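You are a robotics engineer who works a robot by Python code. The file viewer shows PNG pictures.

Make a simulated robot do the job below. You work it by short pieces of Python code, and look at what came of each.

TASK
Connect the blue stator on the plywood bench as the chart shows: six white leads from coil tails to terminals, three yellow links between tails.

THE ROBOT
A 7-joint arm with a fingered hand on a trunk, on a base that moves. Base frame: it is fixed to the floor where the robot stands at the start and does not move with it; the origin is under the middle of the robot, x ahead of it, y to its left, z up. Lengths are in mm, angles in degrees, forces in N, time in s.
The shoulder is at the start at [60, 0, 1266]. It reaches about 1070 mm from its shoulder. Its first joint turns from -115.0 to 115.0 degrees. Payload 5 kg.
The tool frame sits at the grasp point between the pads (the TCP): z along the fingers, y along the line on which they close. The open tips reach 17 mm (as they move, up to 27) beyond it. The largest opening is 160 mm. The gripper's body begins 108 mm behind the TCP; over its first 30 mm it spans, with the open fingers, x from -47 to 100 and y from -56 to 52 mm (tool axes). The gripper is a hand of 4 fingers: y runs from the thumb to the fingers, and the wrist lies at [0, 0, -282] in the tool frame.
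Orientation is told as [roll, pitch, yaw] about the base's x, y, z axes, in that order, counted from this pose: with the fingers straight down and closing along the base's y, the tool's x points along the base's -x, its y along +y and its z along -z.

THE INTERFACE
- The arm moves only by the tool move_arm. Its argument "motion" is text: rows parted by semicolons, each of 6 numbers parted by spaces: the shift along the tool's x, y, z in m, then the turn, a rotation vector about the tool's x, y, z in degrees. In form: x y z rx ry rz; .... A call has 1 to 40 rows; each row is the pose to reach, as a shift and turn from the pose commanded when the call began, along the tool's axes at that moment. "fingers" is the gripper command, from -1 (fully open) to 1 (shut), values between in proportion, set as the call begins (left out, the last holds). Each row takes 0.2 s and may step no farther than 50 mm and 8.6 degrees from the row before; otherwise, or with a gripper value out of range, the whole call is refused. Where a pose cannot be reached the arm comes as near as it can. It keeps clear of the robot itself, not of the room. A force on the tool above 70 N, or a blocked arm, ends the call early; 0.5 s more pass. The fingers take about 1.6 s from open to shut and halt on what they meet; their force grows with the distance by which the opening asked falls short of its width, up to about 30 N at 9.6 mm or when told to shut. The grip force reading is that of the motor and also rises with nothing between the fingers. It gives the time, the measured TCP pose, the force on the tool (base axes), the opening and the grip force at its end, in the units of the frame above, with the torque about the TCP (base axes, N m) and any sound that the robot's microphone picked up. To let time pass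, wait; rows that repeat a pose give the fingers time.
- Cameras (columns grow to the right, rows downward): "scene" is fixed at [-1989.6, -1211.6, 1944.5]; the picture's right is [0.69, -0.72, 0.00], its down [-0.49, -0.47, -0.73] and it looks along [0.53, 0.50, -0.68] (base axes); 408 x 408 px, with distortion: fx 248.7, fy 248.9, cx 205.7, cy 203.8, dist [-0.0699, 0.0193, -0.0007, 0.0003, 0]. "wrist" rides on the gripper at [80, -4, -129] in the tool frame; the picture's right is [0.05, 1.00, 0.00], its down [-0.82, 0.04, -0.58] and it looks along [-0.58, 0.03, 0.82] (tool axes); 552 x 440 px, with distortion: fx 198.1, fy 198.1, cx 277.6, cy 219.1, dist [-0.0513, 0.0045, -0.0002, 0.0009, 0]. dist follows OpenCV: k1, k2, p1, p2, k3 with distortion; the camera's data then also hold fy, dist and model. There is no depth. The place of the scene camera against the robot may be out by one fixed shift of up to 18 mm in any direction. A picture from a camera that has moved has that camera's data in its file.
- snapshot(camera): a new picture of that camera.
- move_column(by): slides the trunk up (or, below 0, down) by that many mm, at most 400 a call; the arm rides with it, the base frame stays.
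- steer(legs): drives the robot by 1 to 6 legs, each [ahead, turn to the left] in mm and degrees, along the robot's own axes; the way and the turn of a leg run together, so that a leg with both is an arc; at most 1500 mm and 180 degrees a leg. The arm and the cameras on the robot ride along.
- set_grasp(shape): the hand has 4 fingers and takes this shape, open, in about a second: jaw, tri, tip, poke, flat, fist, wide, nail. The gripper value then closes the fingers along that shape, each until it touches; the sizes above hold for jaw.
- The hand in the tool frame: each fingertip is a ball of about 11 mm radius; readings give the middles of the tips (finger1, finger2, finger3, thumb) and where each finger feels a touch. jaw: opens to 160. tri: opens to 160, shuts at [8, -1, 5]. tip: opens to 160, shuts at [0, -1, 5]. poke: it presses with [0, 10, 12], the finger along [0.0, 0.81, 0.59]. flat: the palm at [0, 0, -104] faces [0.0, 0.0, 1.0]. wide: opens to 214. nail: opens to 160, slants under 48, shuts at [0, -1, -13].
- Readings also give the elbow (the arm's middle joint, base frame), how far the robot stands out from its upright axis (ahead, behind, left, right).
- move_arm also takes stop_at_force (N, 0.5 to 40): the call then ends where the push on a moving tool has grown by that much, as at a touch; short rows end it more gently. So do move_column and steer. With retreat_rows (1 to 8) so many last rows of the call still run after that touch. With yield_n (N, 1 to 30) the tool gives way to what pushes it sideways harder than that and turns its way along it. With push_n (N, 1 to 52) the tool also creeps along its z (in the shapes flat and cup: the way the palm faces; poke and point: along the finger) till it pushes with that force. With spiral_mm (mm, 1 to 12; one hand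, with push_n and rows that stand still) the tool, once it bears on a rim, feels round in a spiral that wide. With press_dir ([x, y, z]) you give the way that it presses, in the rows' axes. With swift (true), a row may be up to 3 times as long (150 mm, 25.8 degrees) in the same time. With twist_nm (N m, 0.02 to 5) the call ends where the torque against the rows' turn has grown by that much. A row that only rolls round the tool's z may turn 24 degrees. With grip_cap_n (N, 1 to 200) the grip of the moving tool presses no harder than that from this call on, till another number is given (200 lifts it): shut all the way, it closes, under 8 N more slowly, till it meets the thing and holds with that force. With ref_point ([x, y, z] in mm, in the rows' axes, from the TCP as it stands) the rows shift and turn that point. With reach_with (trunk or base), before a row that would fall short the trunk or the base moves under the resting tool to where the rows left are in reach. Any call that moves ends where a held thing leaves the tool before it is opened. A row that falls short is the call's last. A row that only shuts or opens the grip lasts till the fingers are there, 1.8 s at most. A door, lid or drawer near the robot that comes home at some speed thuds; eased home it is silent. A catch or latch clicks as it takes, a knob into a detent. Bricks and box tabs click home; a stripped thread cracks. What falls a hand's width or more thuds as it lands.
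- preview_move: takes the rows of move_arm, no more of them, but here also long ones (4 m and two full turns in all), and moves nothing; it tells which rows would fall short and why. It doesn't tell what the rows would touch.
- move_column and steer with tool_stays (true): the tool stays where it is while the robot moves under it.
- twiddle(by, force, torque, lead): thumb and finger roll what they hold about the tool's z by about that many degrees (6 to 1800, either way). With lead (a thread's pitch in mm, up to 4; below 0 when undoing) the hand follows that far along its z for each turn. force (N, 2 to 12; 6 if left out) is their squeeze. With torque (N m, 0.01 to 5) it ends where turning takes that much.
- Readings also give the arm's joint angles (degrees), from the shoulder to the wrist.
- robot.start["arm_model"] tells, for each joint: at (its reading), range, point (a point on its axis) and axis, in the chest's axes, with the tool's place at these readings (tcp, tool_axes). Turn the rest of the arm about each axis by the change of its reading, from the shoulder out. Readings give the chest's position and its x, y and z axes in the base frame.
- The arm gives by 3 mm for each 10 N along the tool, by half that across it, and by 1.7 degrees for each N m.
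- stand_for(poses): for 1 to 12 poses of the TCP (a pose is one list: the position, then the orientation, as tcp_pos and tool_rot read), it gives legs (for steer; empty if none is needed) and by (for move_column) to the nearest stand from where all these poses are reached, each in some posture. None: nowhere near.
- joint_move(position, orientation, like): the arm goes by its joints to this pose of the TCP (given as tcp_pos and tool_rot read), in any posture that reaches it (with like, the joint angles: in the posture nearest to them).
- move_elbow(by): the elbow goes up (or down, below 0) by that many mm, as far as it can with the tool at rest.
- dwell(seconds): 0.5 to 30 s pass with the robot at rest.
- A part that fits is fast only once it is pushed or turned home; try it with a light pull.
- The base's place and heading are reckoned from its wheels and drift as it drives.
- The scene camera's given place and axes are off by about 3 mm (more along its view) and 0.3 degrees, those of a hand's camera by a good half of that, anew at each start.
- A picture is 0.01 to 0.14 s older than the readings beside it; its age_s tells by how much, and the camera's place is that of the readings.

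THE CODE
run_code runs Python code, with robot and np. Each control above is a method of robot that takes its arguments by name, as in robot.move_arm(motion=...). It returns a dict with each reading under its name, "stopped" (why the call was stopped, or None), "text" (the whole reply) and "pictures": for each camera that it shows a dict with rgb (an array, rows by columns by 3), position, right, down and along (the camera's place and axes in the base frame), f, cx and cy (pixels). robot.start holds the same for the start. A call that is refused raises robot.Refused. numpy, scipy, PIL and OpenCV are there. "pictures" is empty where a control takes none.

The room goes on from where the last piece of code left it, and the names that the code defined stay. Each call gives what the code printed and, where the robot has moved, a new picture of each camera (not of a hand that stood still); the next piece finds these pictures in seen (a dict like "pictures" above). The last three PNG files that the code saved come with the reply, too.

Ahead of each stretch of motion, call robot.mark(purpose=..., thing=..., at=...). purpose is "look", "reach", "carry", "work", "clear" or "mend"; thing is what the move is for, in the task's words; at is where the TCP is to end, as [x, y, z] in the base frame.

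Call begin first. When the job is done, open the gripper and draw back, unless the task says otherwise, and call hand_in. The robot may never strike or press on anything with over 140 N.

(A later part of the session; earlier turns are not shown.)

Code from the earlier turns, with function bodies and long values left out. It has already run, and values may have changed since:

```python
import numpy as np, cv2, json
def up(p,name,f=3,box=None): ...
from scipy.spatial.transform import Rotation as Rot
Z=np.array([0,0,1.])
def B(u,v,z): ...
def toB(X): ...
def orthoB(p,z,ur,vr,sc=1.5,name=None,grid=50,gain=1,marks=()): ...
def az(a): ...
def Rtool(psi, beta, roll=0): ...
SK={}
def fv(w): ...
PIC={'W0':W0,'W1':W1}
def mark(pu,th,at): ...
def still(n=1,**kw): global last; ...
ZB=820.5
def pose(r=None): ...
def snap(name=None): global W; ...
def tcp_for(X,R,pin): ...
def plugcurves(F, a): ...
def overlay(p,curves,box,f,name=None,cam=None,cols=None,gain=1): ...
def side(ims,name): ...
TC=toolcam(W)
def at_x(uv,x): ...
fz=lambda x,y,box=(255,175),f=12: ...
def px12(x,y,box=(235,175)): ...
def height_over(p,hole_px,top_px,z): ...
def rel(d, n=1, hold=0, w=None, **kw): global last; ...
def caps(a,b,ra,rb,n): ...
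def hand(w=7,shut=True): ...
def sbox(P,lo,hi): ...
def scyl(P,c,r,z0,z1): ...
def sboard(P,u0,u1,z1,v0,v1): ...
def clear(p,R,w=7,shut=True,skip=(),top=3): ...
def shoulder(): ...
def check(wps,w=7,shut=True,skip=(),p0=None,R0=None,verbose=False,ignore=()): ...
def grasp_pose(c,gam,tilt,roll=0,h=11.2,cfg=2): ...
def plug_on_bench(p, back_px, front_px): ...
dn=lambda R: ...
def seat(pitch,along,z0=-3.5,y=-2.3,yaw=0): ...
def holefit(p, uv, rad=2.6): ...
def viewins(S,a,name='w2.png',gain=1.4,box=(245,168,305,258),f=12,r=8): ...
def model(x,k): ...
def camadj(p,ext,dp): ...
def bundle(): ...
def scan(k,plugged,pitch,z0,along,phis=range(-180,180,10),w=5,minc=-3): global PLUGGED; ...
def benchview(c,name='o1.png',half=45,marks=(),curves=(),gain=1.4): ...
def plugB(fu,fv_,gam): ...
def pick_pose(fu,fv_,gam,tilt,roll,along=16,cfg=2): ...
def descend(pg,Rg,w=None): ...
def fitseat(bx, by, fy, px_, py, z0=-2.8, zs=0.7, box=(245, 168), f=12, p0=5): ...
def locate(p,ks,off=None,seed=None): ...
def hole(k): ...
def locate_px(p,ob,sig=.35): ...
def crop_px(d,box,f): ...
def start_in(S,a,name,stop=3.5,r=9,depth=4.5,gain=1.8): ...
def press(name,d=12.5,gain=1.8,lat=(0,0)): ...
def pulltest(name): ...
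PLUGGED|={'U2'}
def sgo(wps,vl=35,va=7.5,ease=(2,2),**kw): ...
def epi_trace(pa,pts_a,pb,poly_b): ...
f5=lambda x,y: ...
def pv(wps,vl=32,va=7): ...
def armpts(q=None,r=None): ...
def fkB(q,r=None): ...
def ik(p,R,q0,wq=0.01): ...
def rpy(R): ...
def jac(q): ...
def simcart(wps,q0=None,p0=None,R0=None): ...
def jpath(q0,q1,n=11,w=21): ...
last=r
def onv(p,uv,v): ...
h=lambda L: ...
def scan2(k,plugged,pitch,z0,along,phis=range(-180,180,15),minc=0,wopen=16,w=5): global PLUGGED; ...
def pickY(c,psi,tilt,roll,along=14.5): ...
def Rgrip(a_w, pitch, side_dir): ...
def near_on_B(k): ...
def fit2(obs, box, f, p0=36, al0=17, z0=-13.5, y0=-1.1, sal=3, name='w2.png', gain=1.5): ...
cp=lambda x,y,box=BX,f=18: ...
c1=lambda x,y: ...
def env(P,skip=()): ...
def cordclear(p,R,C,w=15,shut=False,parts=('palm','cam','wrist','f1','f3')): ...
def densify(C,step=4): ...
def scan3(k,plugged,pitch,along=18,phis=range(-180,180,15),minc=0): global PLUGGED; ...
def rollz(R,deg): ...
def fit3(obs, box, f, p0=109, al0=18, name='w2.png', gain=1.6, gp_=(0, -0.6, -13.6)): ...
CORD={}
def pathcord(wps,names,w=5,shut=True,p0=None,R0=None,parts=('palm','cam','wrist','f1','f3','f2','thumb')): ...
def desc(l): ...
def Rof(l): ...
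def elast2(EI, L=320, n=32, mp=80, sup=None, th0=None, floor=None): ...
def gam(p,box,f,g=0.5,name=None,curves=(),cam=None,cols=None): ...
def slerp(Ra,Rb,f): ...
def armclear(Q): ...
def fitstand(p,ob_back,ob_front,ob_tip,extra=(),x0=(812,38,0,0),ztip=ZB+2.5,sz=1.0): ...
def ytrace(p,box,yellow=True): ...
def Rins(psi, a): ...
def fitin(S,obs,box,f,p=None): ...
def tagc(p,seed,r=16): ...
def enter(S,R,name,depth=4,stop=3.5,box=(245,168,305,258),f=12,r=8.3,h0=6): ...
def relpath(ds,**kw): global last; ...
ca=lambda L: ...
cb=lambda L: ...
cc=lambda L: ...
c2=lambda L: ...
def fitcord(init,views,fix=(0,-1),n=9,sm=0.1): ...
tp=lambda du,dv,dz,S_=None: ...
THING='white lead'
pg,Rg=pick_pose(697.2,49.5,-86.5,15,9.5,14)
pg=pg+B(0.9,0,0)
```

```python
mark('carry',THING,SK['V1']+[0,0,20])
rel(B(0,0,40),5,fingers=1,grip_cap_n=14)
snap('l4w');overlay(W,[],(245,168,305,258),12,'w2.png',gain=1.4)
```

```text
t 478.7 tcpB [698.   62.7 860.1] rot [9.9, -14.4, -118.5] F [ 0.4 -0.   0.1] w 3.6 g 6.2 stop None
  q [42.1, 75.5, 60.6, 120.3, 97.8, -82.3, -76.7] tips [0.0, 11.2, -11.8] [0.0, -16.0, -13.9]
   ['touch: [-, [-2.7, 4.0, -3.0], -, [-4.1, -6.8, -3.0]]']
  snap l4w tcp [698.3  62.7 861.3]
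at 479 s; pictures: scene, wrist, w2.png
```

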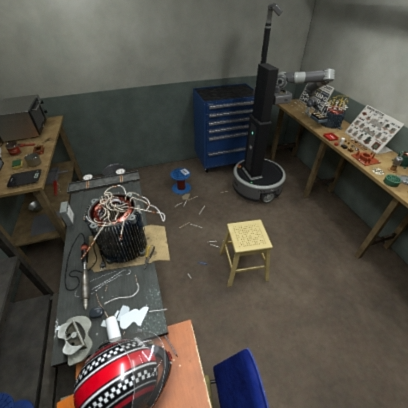

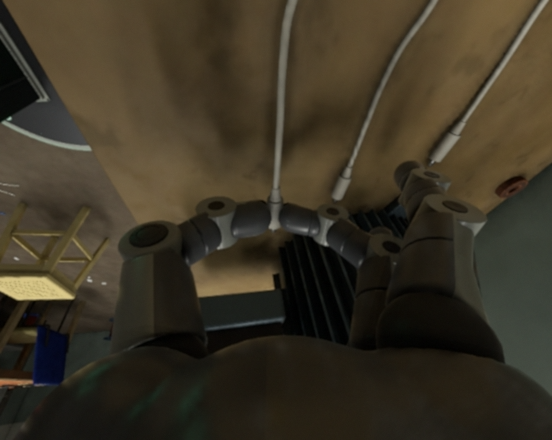

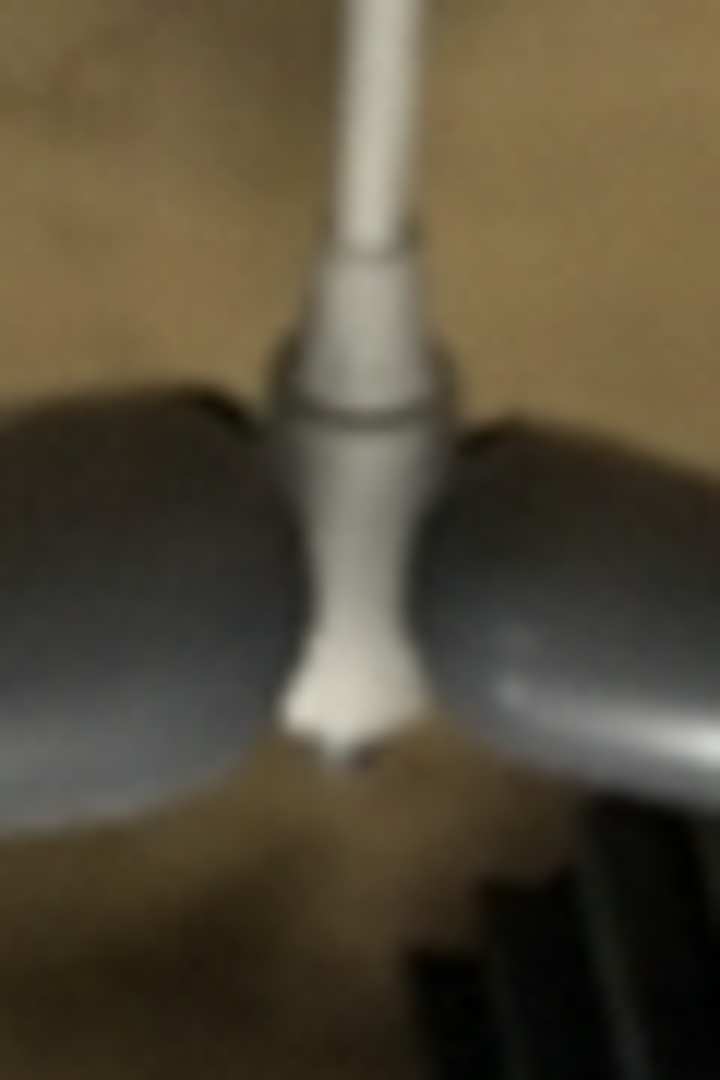

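```python
F_,a_,PIN=fitseat(365,422,742,340,775,z0=-1.0)
overlay(W,plugcurves(F_,a_),(245,168,305,258),12,'w2.png',cam=TC,gain=1.4)
for k in ['l3','c3','h3v','l3c','c3c','h11','ly3','cy3','h10','y1l','y1c','y1l2','y1_2','y2l','y2_2']:
    r=PIC[k]['rd'];print(k,r['width'],r['grip_force'],r.get('touch'))
```

```text
seat pitch,along,z0,y,yaw [ 8.6 15.3 -1.1 -2.6 -0.5] res [-0.   0.6 -2.   0.   1.4]
l3 4.8 7.3 [None, [-2.2, 4.6, -3.2], None, [-0.9, -6.8, -2.6]]
c3 2.9 3.3 [None, [-4.6, 3.5, -2.2], None, [-4.1, -7.5, -2.6]]
h3v 2.9 2.8 [None, [-5.6, 3.6, -2.7], None, [-2.6, -8.2, -1.3]]
l3c 4.8 3.3 [None, [-2.3, 3.9, -2.9], None, [-2.8, -6.8, -3.4]]
c3c 2.6 3.0 [None, [1.5, 4.2, -1.9], None, [2.7, -7.8, -1.8]]
h11 3.2 2.7 [None, [3.3, 4.6, -1.4], None, [2.7, -7.9, -1.7]]
ly3 4.2 2.9 [None, [-1.0, 4.2, -2.9], None, [1.6, -7.6, -3.1]]
cy3 7.5 20.4 [None, [-2.0, 5.2, -13.5], None, [-0.2, -7.4, -14.9]]
h10 7.5 20.2 [None, [-1.1, 5.7, -13.6], None, [0.3, -6.7, -15.1]]
y1l 3.9 2.5 [None, [-1.0, 3.2, -1.4], None, [-0.7, -7.3, -2.9]]
y1c 0.5 13.5 [None, [1.2, 4.4, -0.9], None, [0.9, -8.1, -0.7]]
y1l2 0.9 14.0 [None, [-0.2, 4.2, -1.6], None, [0.2, -7.8, -1.2]]
y1_2 0.5 14.4 [None, [2.6, 4.4, -0.8], None, [4.0, -8.5, -0.9]]
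y2l 1.5 13.8 [None, [-1.3, 3.8, -2.3], None, [-2.1, -8.2, -1.9]]
y2_2 1.6 14.3 [None, [1.4, 4.9, -1.1], None, [2.2, -8.3, -1.6]]
at 479 s; pictures: w2.png
```

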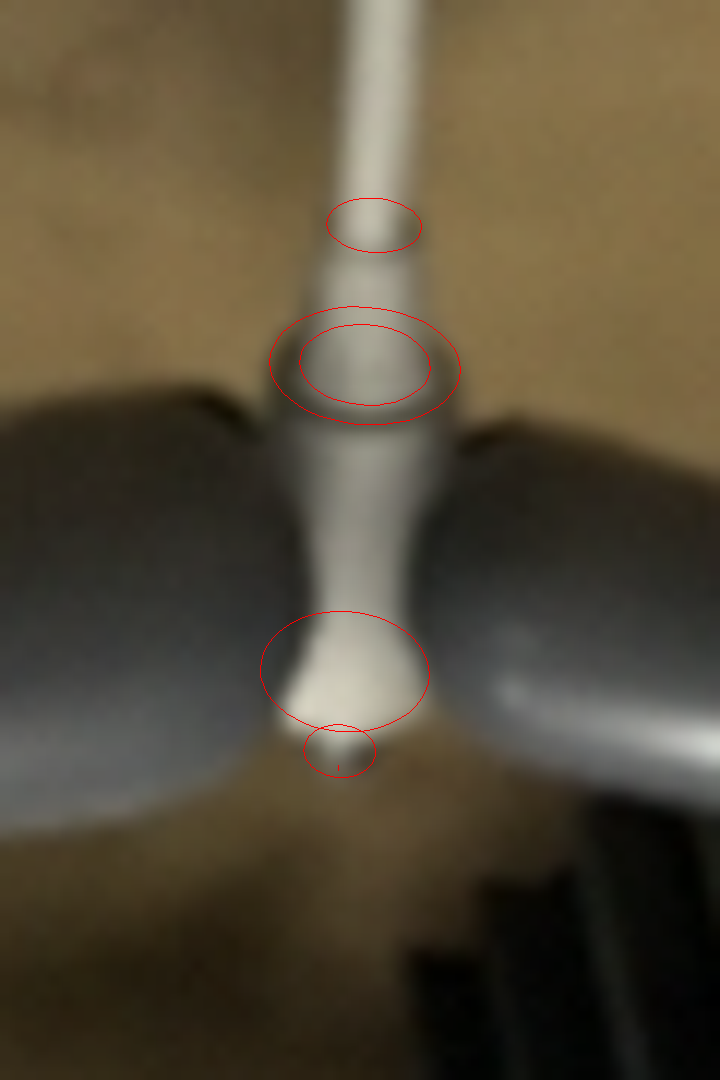

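```python
scan2('V1',PLUGGED,8.6,-1.1,15.3,phis=range(-100,10,5))
Rv=Rins(-55,a_);S=SK['V1']
wps=[(B(690,75,915),Rtool(72,-6,5)),(B(665,70,965),Rtool(32,18)),(B(645,30,1000),Rtool(-8,54)),(B(638,-35,1002),Rtool(-34,73)),(tcp_for(S+[0,0,32],Rv,PIN),Rv),(tcp_for(S+[0,0,14],Rv,PIN),Rv)]
check(wps,4,True);print(pathcord(wps,list(CORD.keys()),4,True));print(pv(wps))
Q,em=simcart(wps);print(Q[::8].round(),Q[-1].round(),em)
```

```text
V1 pitch 8.6 -90:0 -85:4 -80:6 -75:6 -70:6 -65:6 -60:6 -55:6 -50:6 -45:6 -40:6 -35:6 -30:6(wd317) -25:6(wd312) -20:6(wd309) -15:6(wd310) -10:6(wd313) -5:3(wd319)
n 60 wrist dist 220 463 min at 40 [(-6.3, 'f3', 'stator', 10), (1.5, 'f3', 'board', 21), (13.1, 'f1', 'tags', 24), (16.7, 'f3', 'coil', 10), (17.6, 'f3', 'box', 17)]
{'Y104': (106.7, 'f1', 17), 'V2b': (89.9, 'f1', 17), 'U2': (117.7, 'f3', 10), 'Y612': (91.7, 'f1', 34), 'W1': (108.8, 'f1', 31)}
(28, 'would fall short: row 14, 15, 16, 17, 18, 19, 20, 21, 22, 23, 24, 25, 26, 27, 28 (row 14: joint 4 at its end (1 is at the shoulder); short by 4.0 mm and 3.0 degrees; anot')
[[  42.   75.   62.  120.  100.  -82.  -76.]
 [  46.   71.   67.  119.  114.  -80.  -69.]
 [  56.   69.   72.  125.  111.  -71.  -57.]
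 [  66.   69.   75.  133.  103.  -62.  -43.]
 [  73.   69.   76.  144.   81.  -59.  -14.]
 [  74.   74.   75.  147.   65.  -72.   13.]
 [  65.   84.   66.  147.   54. -103.   48.]
 [  64.  108.   55.  147.   56. -158.   79.]
 [  80.  125.   51.  147.   32. -161.   65.]
 [  86.  138.   51.  136.   17. -161.   60.]] [  86.  138.   51.  136.   17. -161.   60.] 51.39710122077656
at 479 s; pictures: scene, wrist
```

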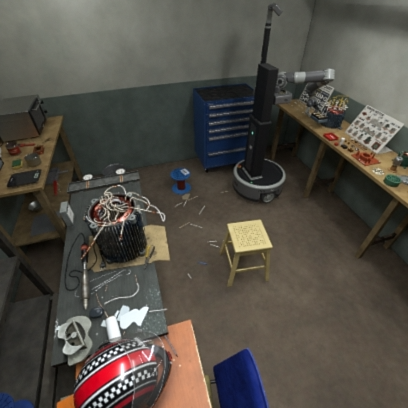

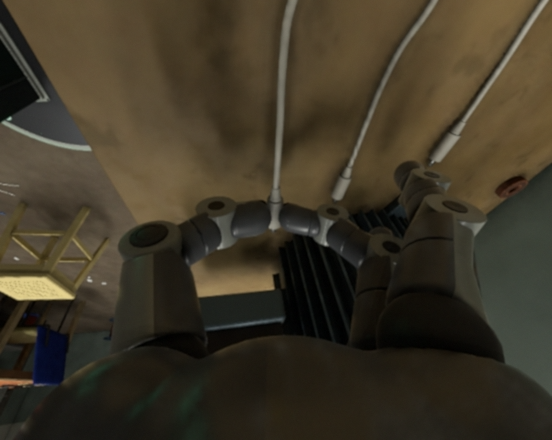

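```python
t,R=pose()
Rv=Rins(-58,a_)
def desc(R):
    z=toB(R[:,2]);x=toB(R[:,0]);y=toB(R[:,1]);return 'z',z.round(2).tolist(),'y',y.round(2).tolist()
for f in np.linspace(0,1,6): print(f,desc(slerp(R,Rv,f)))
endp=[(tcp_for(S+[0,0,32],Rv,PIN),Rv),(tcp_for(S+[0,0,14],Rv,PIN),Rv)]
A=[(B(690,100,905),Rtool(70,-10,5)),(B(680,130,950),Rtool(15,0)),(B(668,95,985),Rtool(-38,18)),(B(652,15,1000),Rtool(-62,46)),(B(640,-55,1000),Rtool(-62,70))]+endp
Bp=[(B(690,95,905),slerp(R,Rv,.13)),(B(680,115,960),slerp(R,Rv,.4)),(B(665,60,1000),slerp(R,Rv,.65)),(B(648,-30,1005),slerp(R,Rv,.88))]+endp
for wps in (A,Bp):
    check(wps,4,True);print(pathcord(wps,list(CORD.keys()),4,True));print(pv(wps))
    Q,em=simcart(wps);print(Q[::10].round(),Q[-1].round(),em)
```

```text
0.0 ('z', [0.17, -0.24, -0.95], 'y', [0.98, 0.06, 0.16])
0.2 ('z', [0.45, -0.21, -0.87], 'y', [0.81, -0.31, 0.49])
0.4 ('z', [0.66, -0.29, -0.69], 'y', [0.42, -0.62, 0.66])
0.6000000000000001 ('z', [0.76, -0.45, -0.47], 'y', [-0.08, -0.78, 0.62])
0.8 ('z', [0.71, -0.65, -0.27], 'y', [-0.54, -0.75, 0.38])
1.0 ('z', [0.52, -0.84, -0.15], 'y', [-0.85, -0.53, 0.01])
n 71 wrist dist 359 482 min at 67 [(13.5, 'f3', 'stator', 0), (25.7, 'thumb', 'plugU2', 70), (29.5, 'thumb', 'board', 70), (30.6, 'f2', 'plugW1', 70), (38.2, 'f3', 'coil', 0)]
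{'Y104': (133.2, 'f3', 9), 'V2b': (114.9, 'f3', 8), 'U2': (144.1, 'f3', 9), 'Y612': (106.9, 'thumb', 68), 'W1': (118.1, 'thumb', 69)}
(33, 'every row is in reach')
[[  42.   75.   61.  120.  100.  -82.  -75.]
 [  39.   70.   65.  116.  118.  -82.  -60.]
 [  40.   66.   66.  116.  124.  -76.  -41.]
 [  42.   62.   66.  118.  126.  -68.  -23.]
 [  41.   52.   63.  125.  119.  -59.    5.]
 [  37.   43.   58.  130.  113.  -54.   36.]
 [  24.   37.   48.  134.  109.  -64.   71.]
 [   8.   41.   34.  136.  111.  -84.  102.]
 [  -8.   54.   13.  137.  109. -107.  131.]] [ -12.   62.    6.  134.  110. -112.  140.] 0.003084312855107629
n 53 wrist dist 311 446 min at 30 [(15.4, 'f3', 'stator', 0), (25.7, 'thumb', 'plugU2', 52), (29.5, 'thumb', 'board', 52), (30.6, 'f2', 'plugW1', 52), (39.0, 'f3', 'coil', 0)]
{'Y104': (125.5, 'f3', 12), 'V2b': (107.7, 'f3', 11), 'U2': (142.5, 'f3', 9), 'Y612': (108.5, 'thumb', 50), 'W1': (118.1, 'thumb', 51)}
(25, 'every row is in reach')
[[  42.   75.   61.  122.   97.  -82.  -73.]
 [  41.   69.   63.  134.   86.  -85.  -35.]
 [  34.   67.   60.  141.   80.  -99.    6.]
 [  24.   63.   53.  144.   87. -117.   48.]
 [  12.   59.   41.  144.   99. -129.   89.]
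 [   2.   59.   27.  141.  110. -131.  121.]
 [   2.   61.   18.  137.  113. -128.  143.]] [   1.   64.   17.  134.  114. -128.  145.] 0.03234687298481731
at 479 s; pictures: scene, wrist
```

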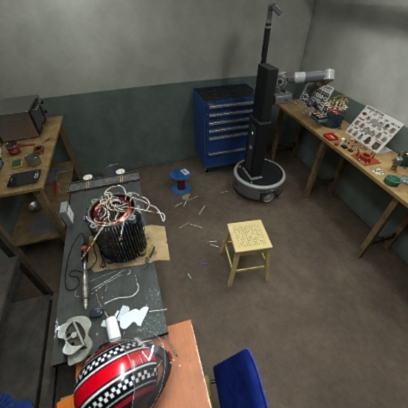

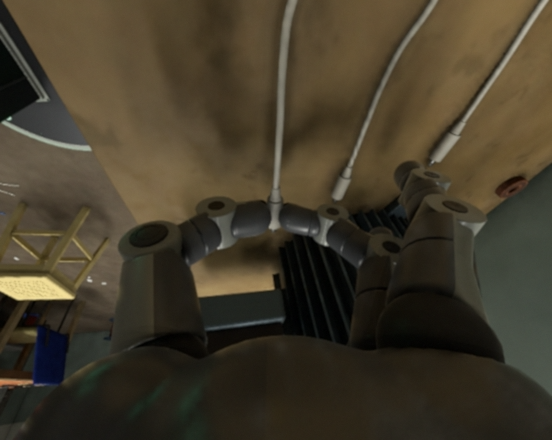

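```python
def mixR(f,psi,beta): return slerp(slerp(R,Rv,f),Rtool(psi,beta),.35)
wps=[(B(692,95,905),mixR(.13,70,-10)),(B(690,115,958),mixR(.4,15,3)),(B(678,65,998),mixR(.65,-40,25)),(B(652,-25,1005),mixR(.88,-62,58))]+[(tcp_for(S+[0,0,34],Rv,PIN),Rv),(tcp_for(S+[0,0,16],Rv,PIN),Rv)]
check(wps,4,True);print(pv(wps))
mark('carry',THING,tcp_for(S,Rv,PIN))
sgo(wps,vl=24,va=5.3,fingers=1,grip_cap_n=14)
snap('v1_a');overlay(W,[],(245,168,305,258),12,'w2.png',gain=1.4);up(W,'w1.png',2)
```

```text
n 56 wrist dist 339 451 min at 41 [(14.5, 'f3', 'stator', 0), (25.9, 'thumb', 'plugU2', 55), (30.8, 'f2', 'plugW1', 55), (31.5, 'thumb', 'board', 55), (34.3, 'f1', 'tags', 28)]
(26, 'every row is in reach')
t 486.0 tcpB [639.  -94.1 980.1] rot [1.9, 81.7, 94.2] F [-0.2 -0.1  0.4] w 3.0 g 6.5 stop None
  q [-2.4, 63.8, 13.6, 134.4, 112.5, -123.7, 144.5] tips [-0.5, 10.7, -11.6] [0.0, -16.0, -13.9]
  rows 34 err [-0.1 -1.7 -2.3] [-0.34 -0.28 -0.18]
   ['touch: [-, [-4.6, 3.6, -1.3], -, [-3.9, -7.4, -2.1]]', "joints allow a turn about the tool's z of: [30.0, -330.0]"]
  snap v1_a tcp [638.9 -92.5 982.3]
at 486 s; pictures: scene, wrist, w2.png, w1.png
```

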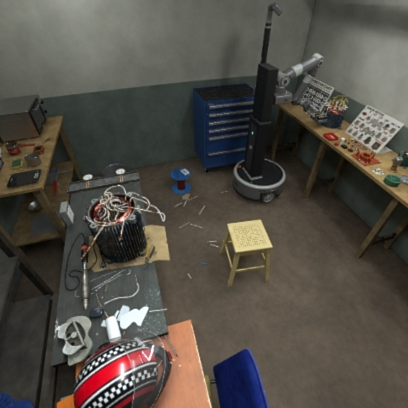

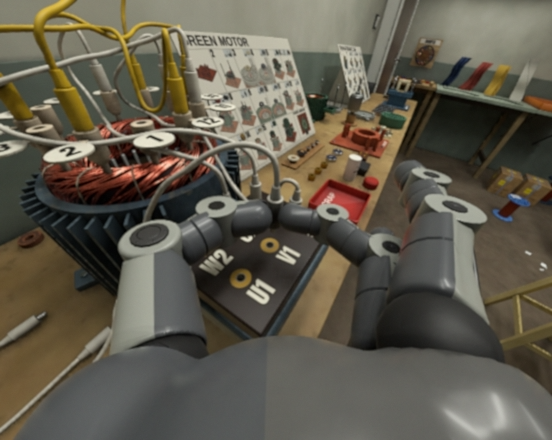

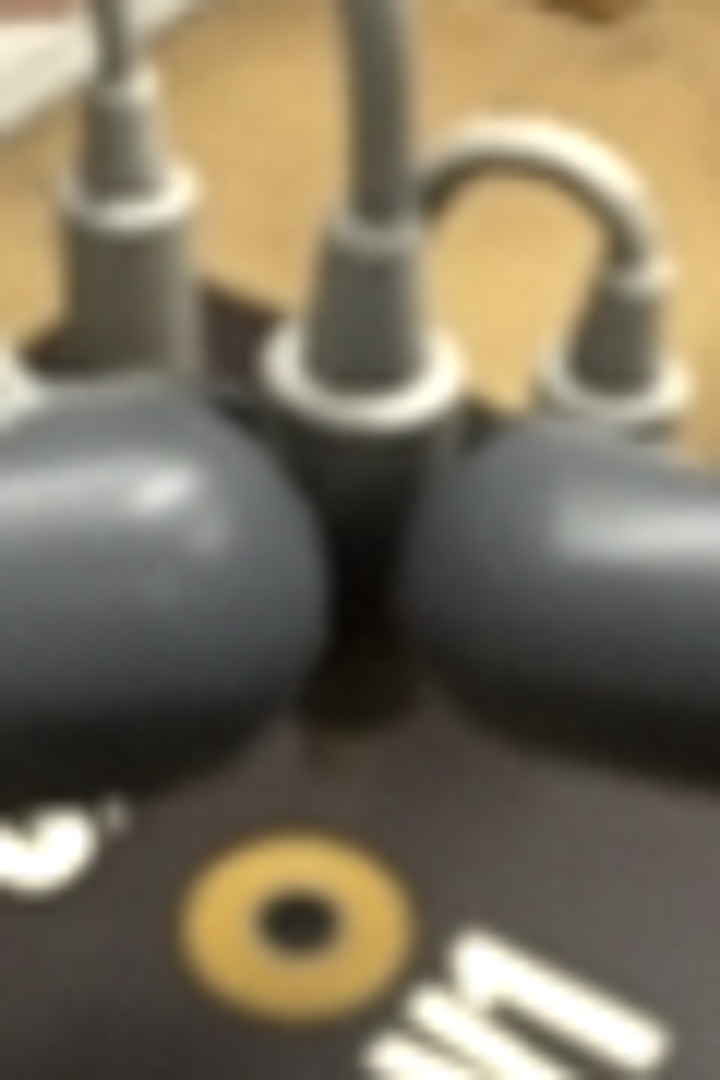

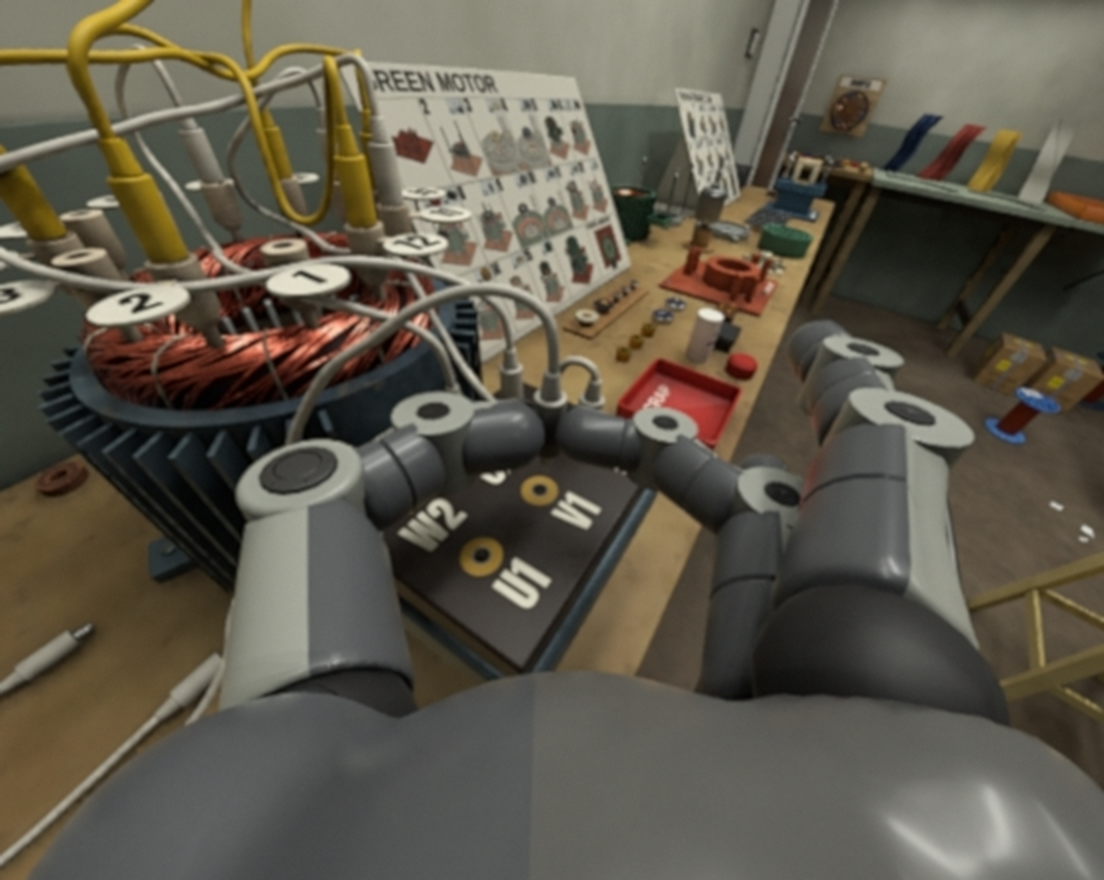

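```python
LOC,ob=locate(W,['V1','U1'])
F_,a_,PIN=fitseat(366,428,735,333,772,z0=-1.0)
S=hole('V1');print(toB(S),toB(LOC['V1']))
side([viewins(S,a_,None,r=8.3,gain=2.2),gam(W,(245,168,305,258),12,.45)],'w2.png')
```

```text
shift [ 1.8  1.5 -0.4] [ 0.02 -0.03 -0.  ] res {'V1': [-0.0, -0.1], 'U1': [0.1, 0.1]}
seat pitch,along,z0,y,yaw [ 9.9 15.3 -1.1 -2.7 -1.5] res [-0.   0.3 -1.2  0.   0.8]
[642.44612732 -88.51149749 940.75596049] [642.51177005 -88.54392932 940.80685849]
hole-pin (bench) [  0.9   2.  -16.4] tool [-16.4  -1.9   1.1] axis tilt [ 0.036 -0.014 -0.999]
at 486 s; pictures: w2.png
```

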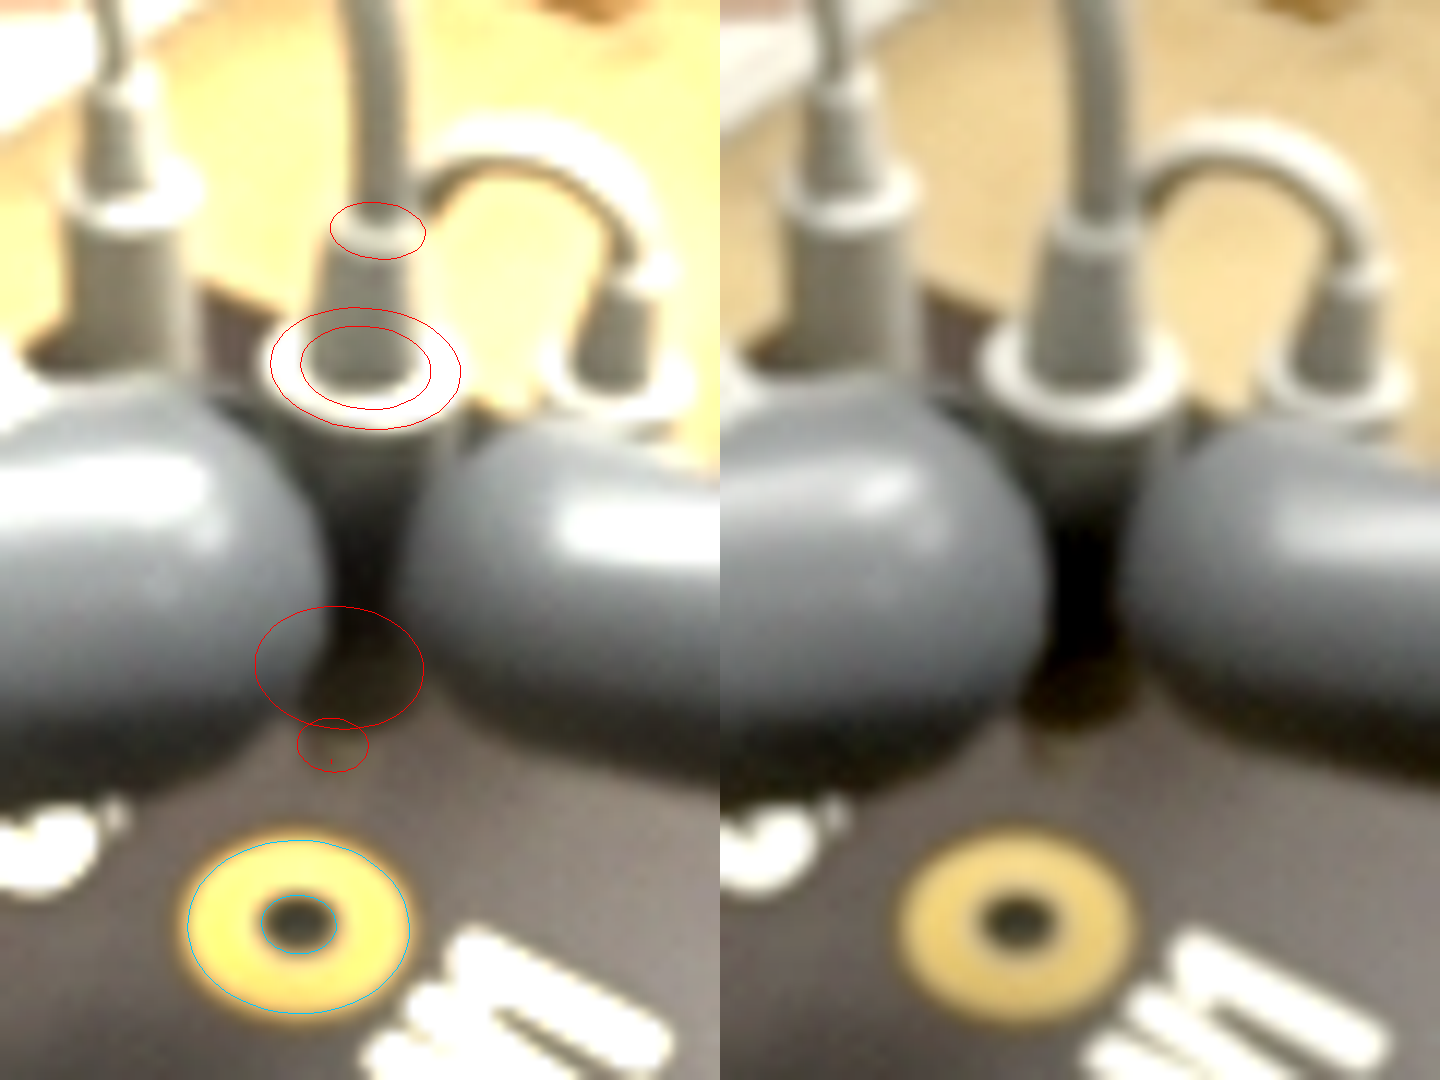

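```python
F_,a_,PIN=fitseat(366,428,735,336,772,z0=-1.0)
Rv=Rins(-58,a_)
enter(S,Rv,'v1_b',depth=4,stop=3.5)
```

```text
seat pitch,along,z0,y,yaw [10.  15.3 -1.1 -2.7 -1.1] res [-0.   0.3 -1.2  0.   0.8]
t 487.9 tcpB [639.6 -92.8 962. ] rot [7.7, 80.2, 100.1] F [ 0.  -0.9  2.6] w 3.0 g 7.6 stop None
  q [-1.2, 65.9, 14.7, 132.8, 111.3, -123.5, 142.9] tips [-0.5, 10.7, -11.6] [0.0, -16.0, -13.9]
  rows 7 err [-1.1 -1.9  0.1] [-0.25  0.15  0.02]
   ['touch: [-, [-3.2, 4.6, -2.1], -, [-2.8, -8.3, -2.0]]', "joints allow a turn about the tool's z of: [30.0, -330.0]"]
  snap v1_b tcp [638.8 -90.3 962.9]
hole-pin (bench) [ 1.9 -0.4  3.1] tool [ 3.3 -1.3  0.8] axis tilt [ 0.001 -0.004 -1.   ]
at 488 s; pictures: scene, wrist, w2.png
```

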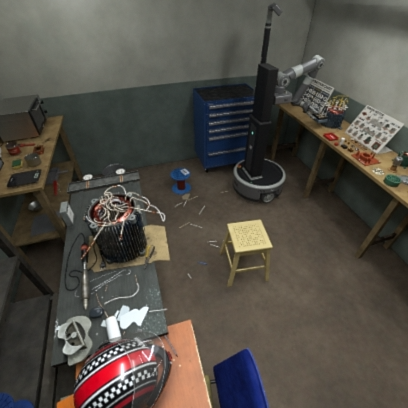

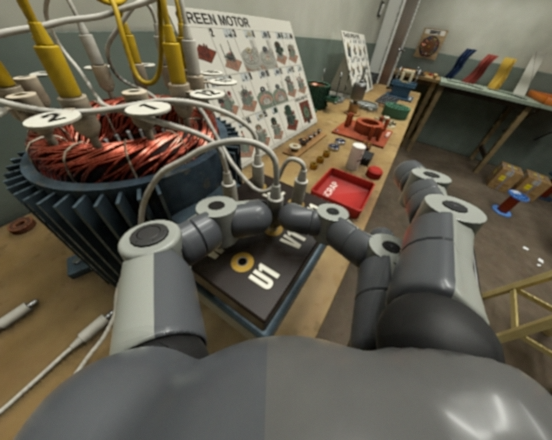

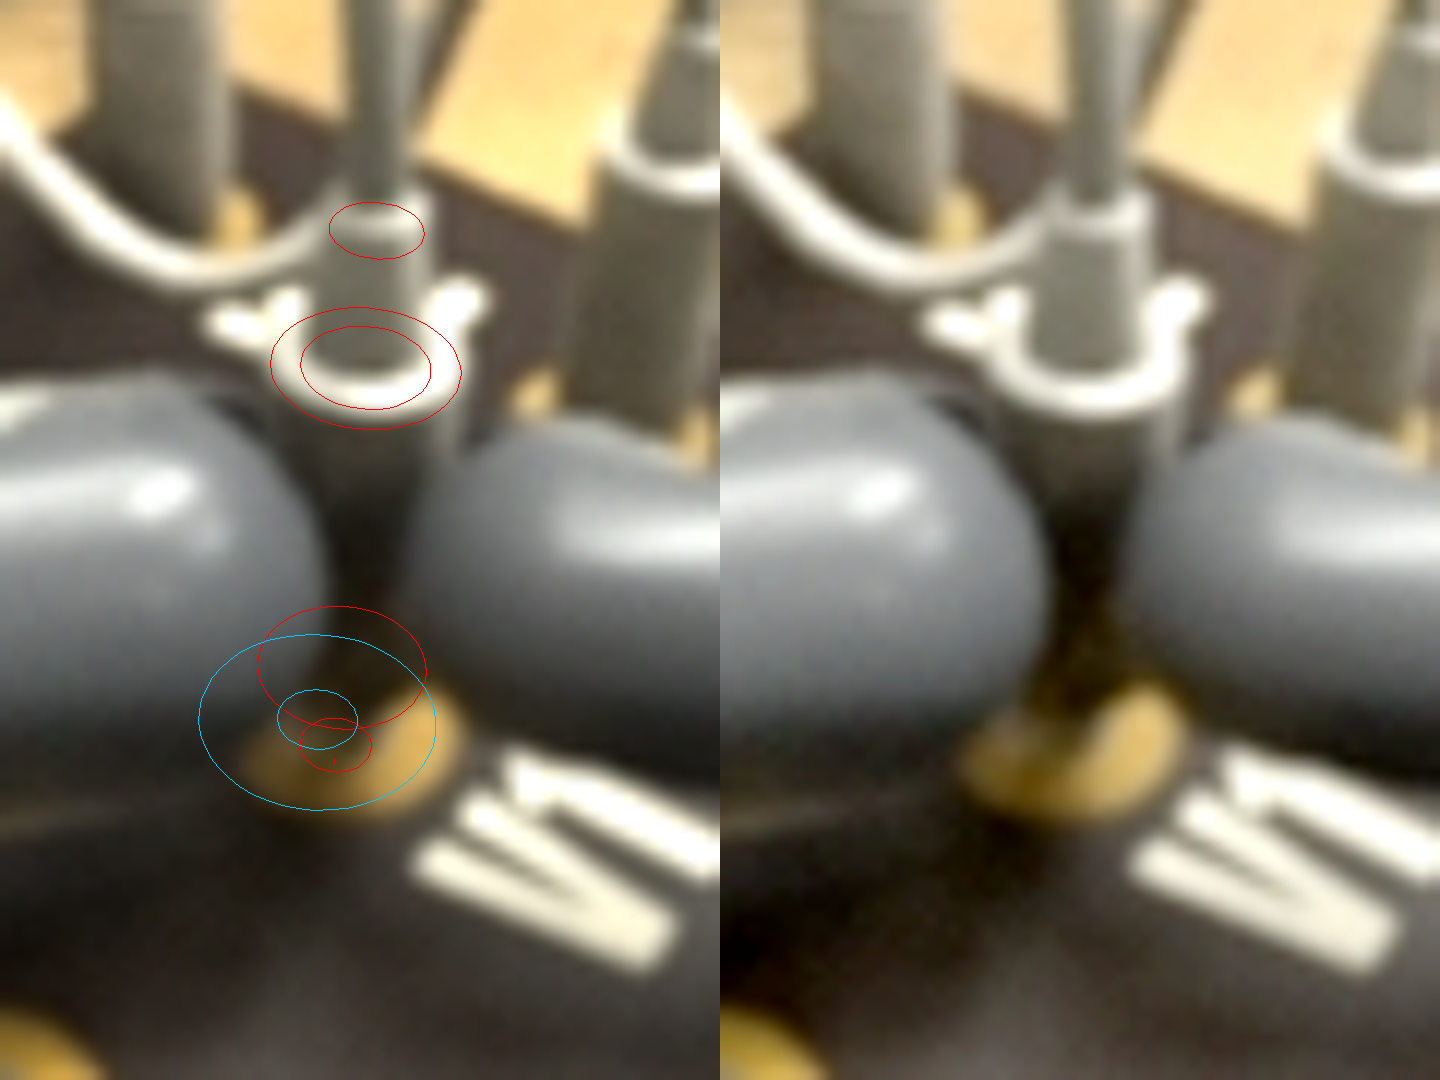

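```python
Wa=PIC['v1_a'];Wb=PIC['v1_b']
# visual odometry between the two pictures on the board plane
def planeflow(Wa,Wb,z,ur,vr,sc=3):
    A=np.array(orthoB(Wa,z,ur,vr,sc,None,grid=0)).astype(np.float32).mean(2);Bm=np.array(orthoB(Wb,z,ur,vr,sc,None,grid=0)).astype(np.float32).mean(2)
    return A,Bm
L2,ob2=locate(W,['U1'])
uv=cp(350,737,(245,168),12)
L3=locate_px(W,{'U1':ob2['U1'],'V1':uv})
t,R=pose();print('hole tool',((L3['V1']-t)@R).round(1),'pin',PIN.round(1),'a',a_.round(2))
print('depth',((PIN-(L3['V1']-t)@R)@a_).round(1),'lateral',((PIN-(L3['V1']-t)@R)-a_*((PIN-(L3['V1']-t)@R)@a_)).round(1))
```

```text
shift [ 0.2  0.9 -0.3] [ 0.01 -0.01  0.01] res {'U1': [0.0, -0.0]}
shift [ 0.1  0.8 -0.8] [ 0.04 -0.02 -0.06] res {'U1': [0.4, 0.4], 'V1': [-0.5, -0.9]}
hole tool [-22.   -2.6   3.9] pin [-24.9  -3.2   3.3] a [-0.98 -0.02  0.17]
depth 2.7 lateral [-0.2 -0.5 -1.1]
at 488 s; pictures: none, as the robot has not moved
```

```python
rel(B(0,0,-12)+az(-58)*0.9,7,hold=2,stop_at_force=17,fingers=1,grip_cap_n=24)
snap('v1_c');side([overlay(W,[],(245,168,305,258),12,gain=1.6),gam(W,(245,168,305,258),12,.5)],'w2.png')
```

```text
t 489.8 tcpB [640.4 -91.3 952.9] rot [7.7, 80.2, 100.0] F [-0.7 -1.1  8.1] w 0.8 g 23.8 stop None
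  q [-1.7, 67.5, 14.1, 131.4, 111.0, -123.1, 143.1] tips [0.0, 12.5, -10.9] [0.2, -14.8, -13.3]
   ['mean force: [-1.75, -0.03, 9.39]', 'touch: [-, [-1.5, 5.4, -0.7], -, [-2.1, -6.6, -1.0]]', 'heard: snap']
  snap v1_c tcp [640.2 -90.4 953.5]
at 490 s; pictures: scene, wrist, w2.png
```

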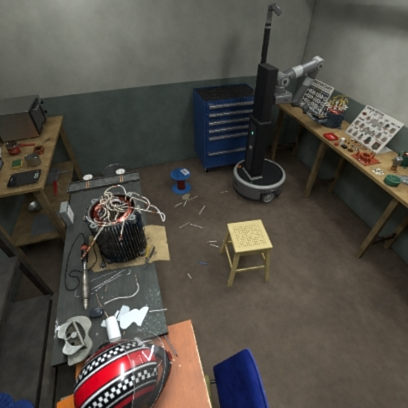

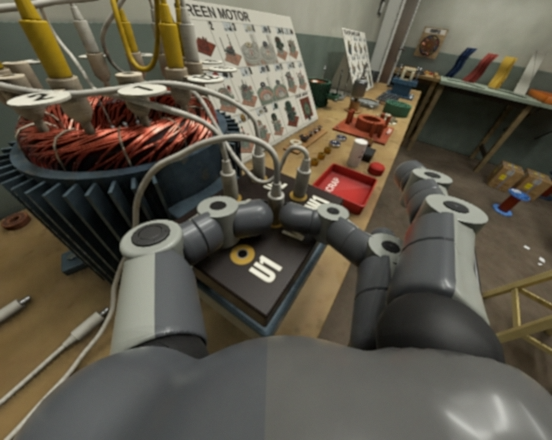

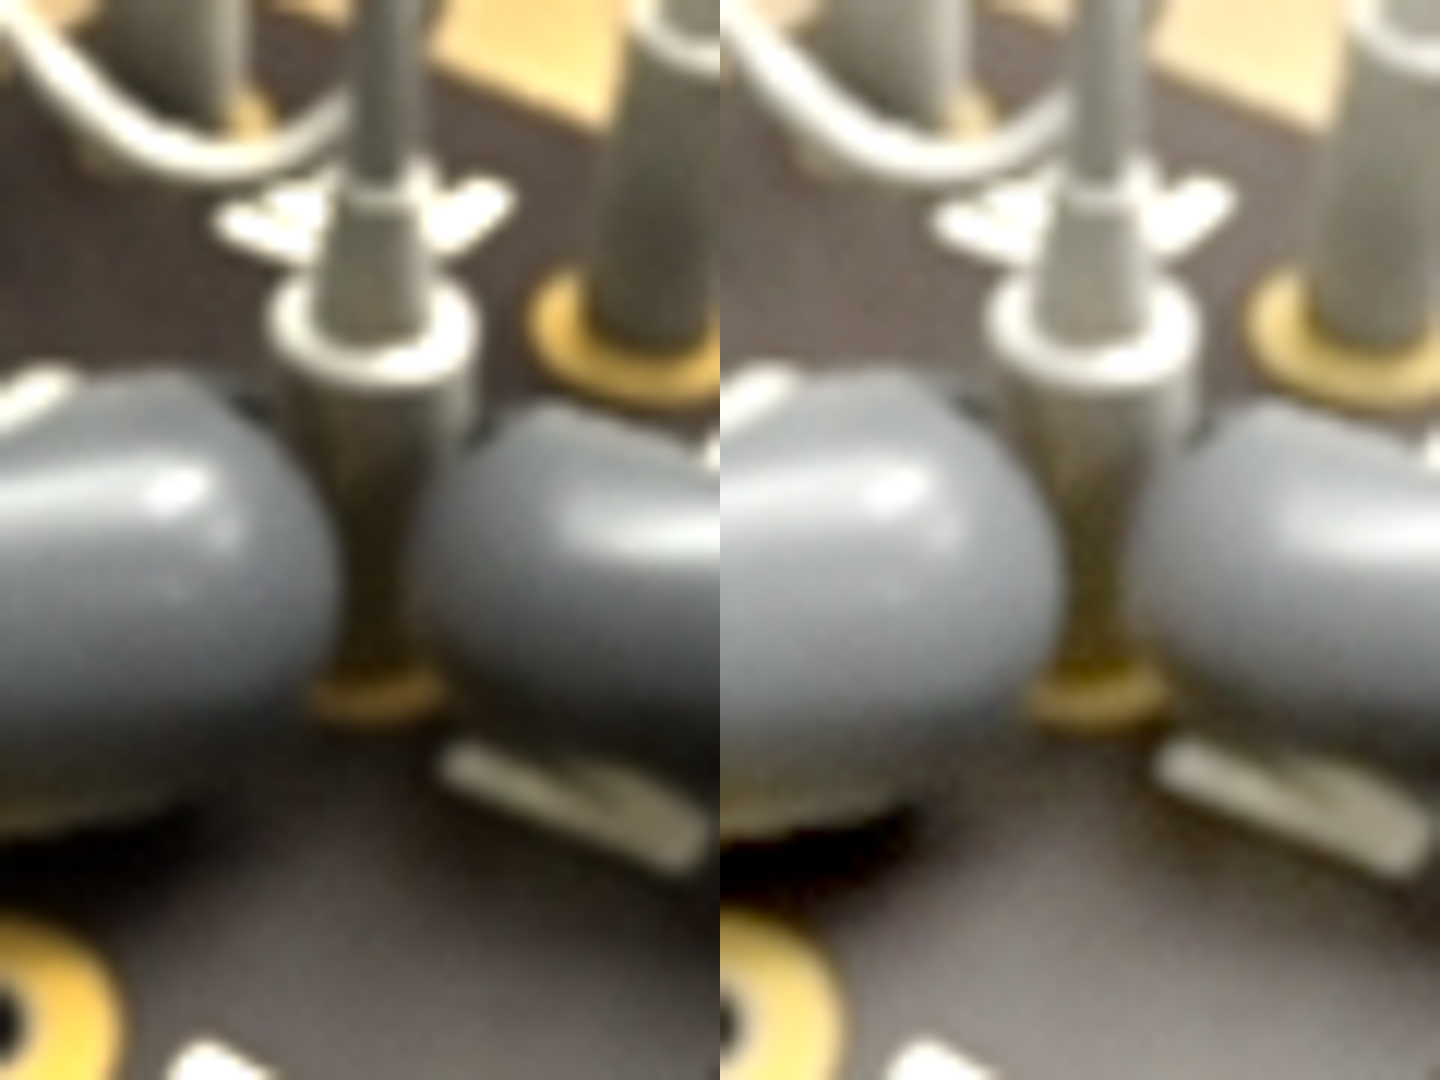

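```python
rel(B(0,0,4.2),2,hold=2)
PLUGGED.add('V1')
```

```text
t 490.9 tcpB [640.6 -92.2 953.2] rot [7.9, 80.1, 100.3] F [-0.5  0.2 -7.6] w 0.5 g 24.2 stop None
  q [-1.8, 67.2, 14.0, 131.7, 110.9, -122.8, 143.0] tips [0.0, 12.5, -10.9] [0.2, -14.8, -13.3]
   ['mean force: [-1.25, 0.6, -7.78]', 'touch: [-, [-2.3, 4.8, -0.9], -, [-2.5, -6.8, -1.7]]']
at 491 s; pictures: scene, wrist
```

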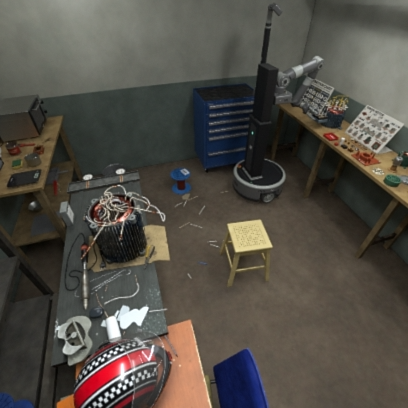

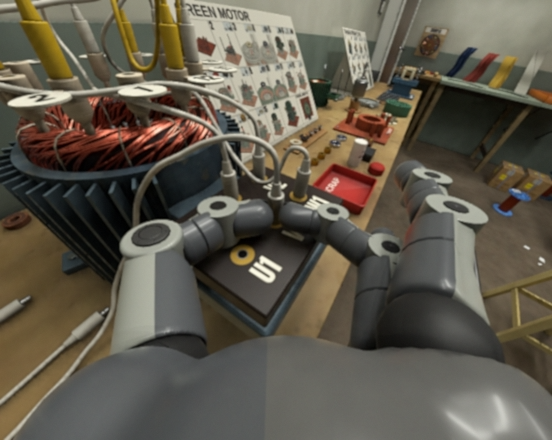

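```python
t,R=pose()
mark('clear',THING,t-az(-58)*40+[0,0,12])
relpath([B(0,0,-2),B(0,0,-2)],fingers=fv(16))
t,R=pose()
pg,Rg=pick_pose(680,225,110,15,0,14)
wps=[(t-az(-58)*22+[0,0,6],R),(t-az(-50)*60+[0,0,25],Rtool(-60,74)),(B(610,70,990),Rtool(-68,40)),(B(650,175,930),Rtool(-72,-2))]
check(wps,16,False);print(pv(wps))
Q,em=simcart(wps);print(Q[::10].round(),Q[-1].round(),em)
```

```text
t 491.7 tcpB [640.4 -92.4 953.4] rot [7.6, 80.1, 100.1] F [0.5 0.4 0.3] w 9.0 g 0.0 stop None
  q [-2.0, 67.2, 14.1, 131.6, 111.0, -122.8, 142.9] tips [-0.2, 15.5, -9.4] [0.0, -19.4, -13.1]
   []
n 31 wrist dist 345 451 min at 6 [(5.8, 'thumb', 'board', 0), (13.1, 'f2', 'plugV1', 0), (24.3, 'thumb', 'box', 0), (35.3, 'thumb', 'plugU2', 0), (41.3, 'f2', 'plugW1', 0)]
(16, 'every row is in reach')
[[  -4.   67.   14.  132.  113. -123.  144.]
 [   7.   53.   37.  139.  117. -110.  128.]
 [  24.   51.   59.  133.  123.  -95.  105.]
 [  37.   62.   70.  127.  121.  -82.   89.]] [ 42.  73.  72. 121. 119. -76.  78.] 0.003336222087114038
at 492 s; pictures: scene, wrist
```

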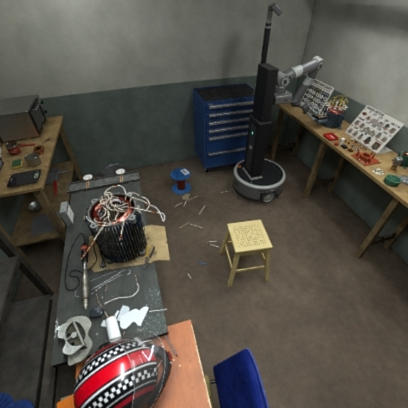

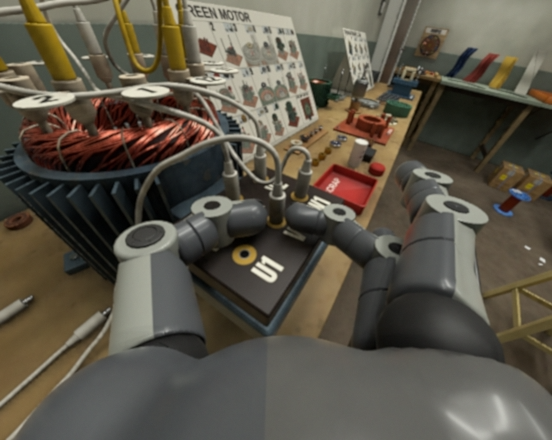

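```python
mark('reach',THING,pg)
wps=[(t-az(-58)*22+[0,0,6],R),(t-az(-50)*60+[0,0,25],Rtool(-60,74)),(B(610,70,990),Rtool(-68,40)),(B(655,195,925),Rtool(-72,-8))]
sgo(wps,w=20,vl=32,va=7)
snap('v1_h');up(W,'w1.png',2);orthoB(W,ZB+3,(560,900),(-30,370),2.5,'o1.png',gain=1.4)
```

```text
t 495.5 tcpB [657.  196.6 926.1] rot [-0.2, -8.0, 78.0] F [ 0.2  0.  -0.4] w 19.8 g 0.1 stop None
  q [43.7, 77.9, 73.8, 118.7, 118.9, -74.6, 74.9] tips [0.6, 19.6, -11.7] [-0.9, -21.9, -14.1]
  rows 16 err [2.  1.6 1.1] [-0.04 -0.19 -0.53]
   ["joints allow a turn about the tool's z of: [140.0, -180.0]"]
  snap v1_h tcp [658.4 195.7 924.7]
at 495 s; pictures: scene, wrist, w1.png, o1.png
```

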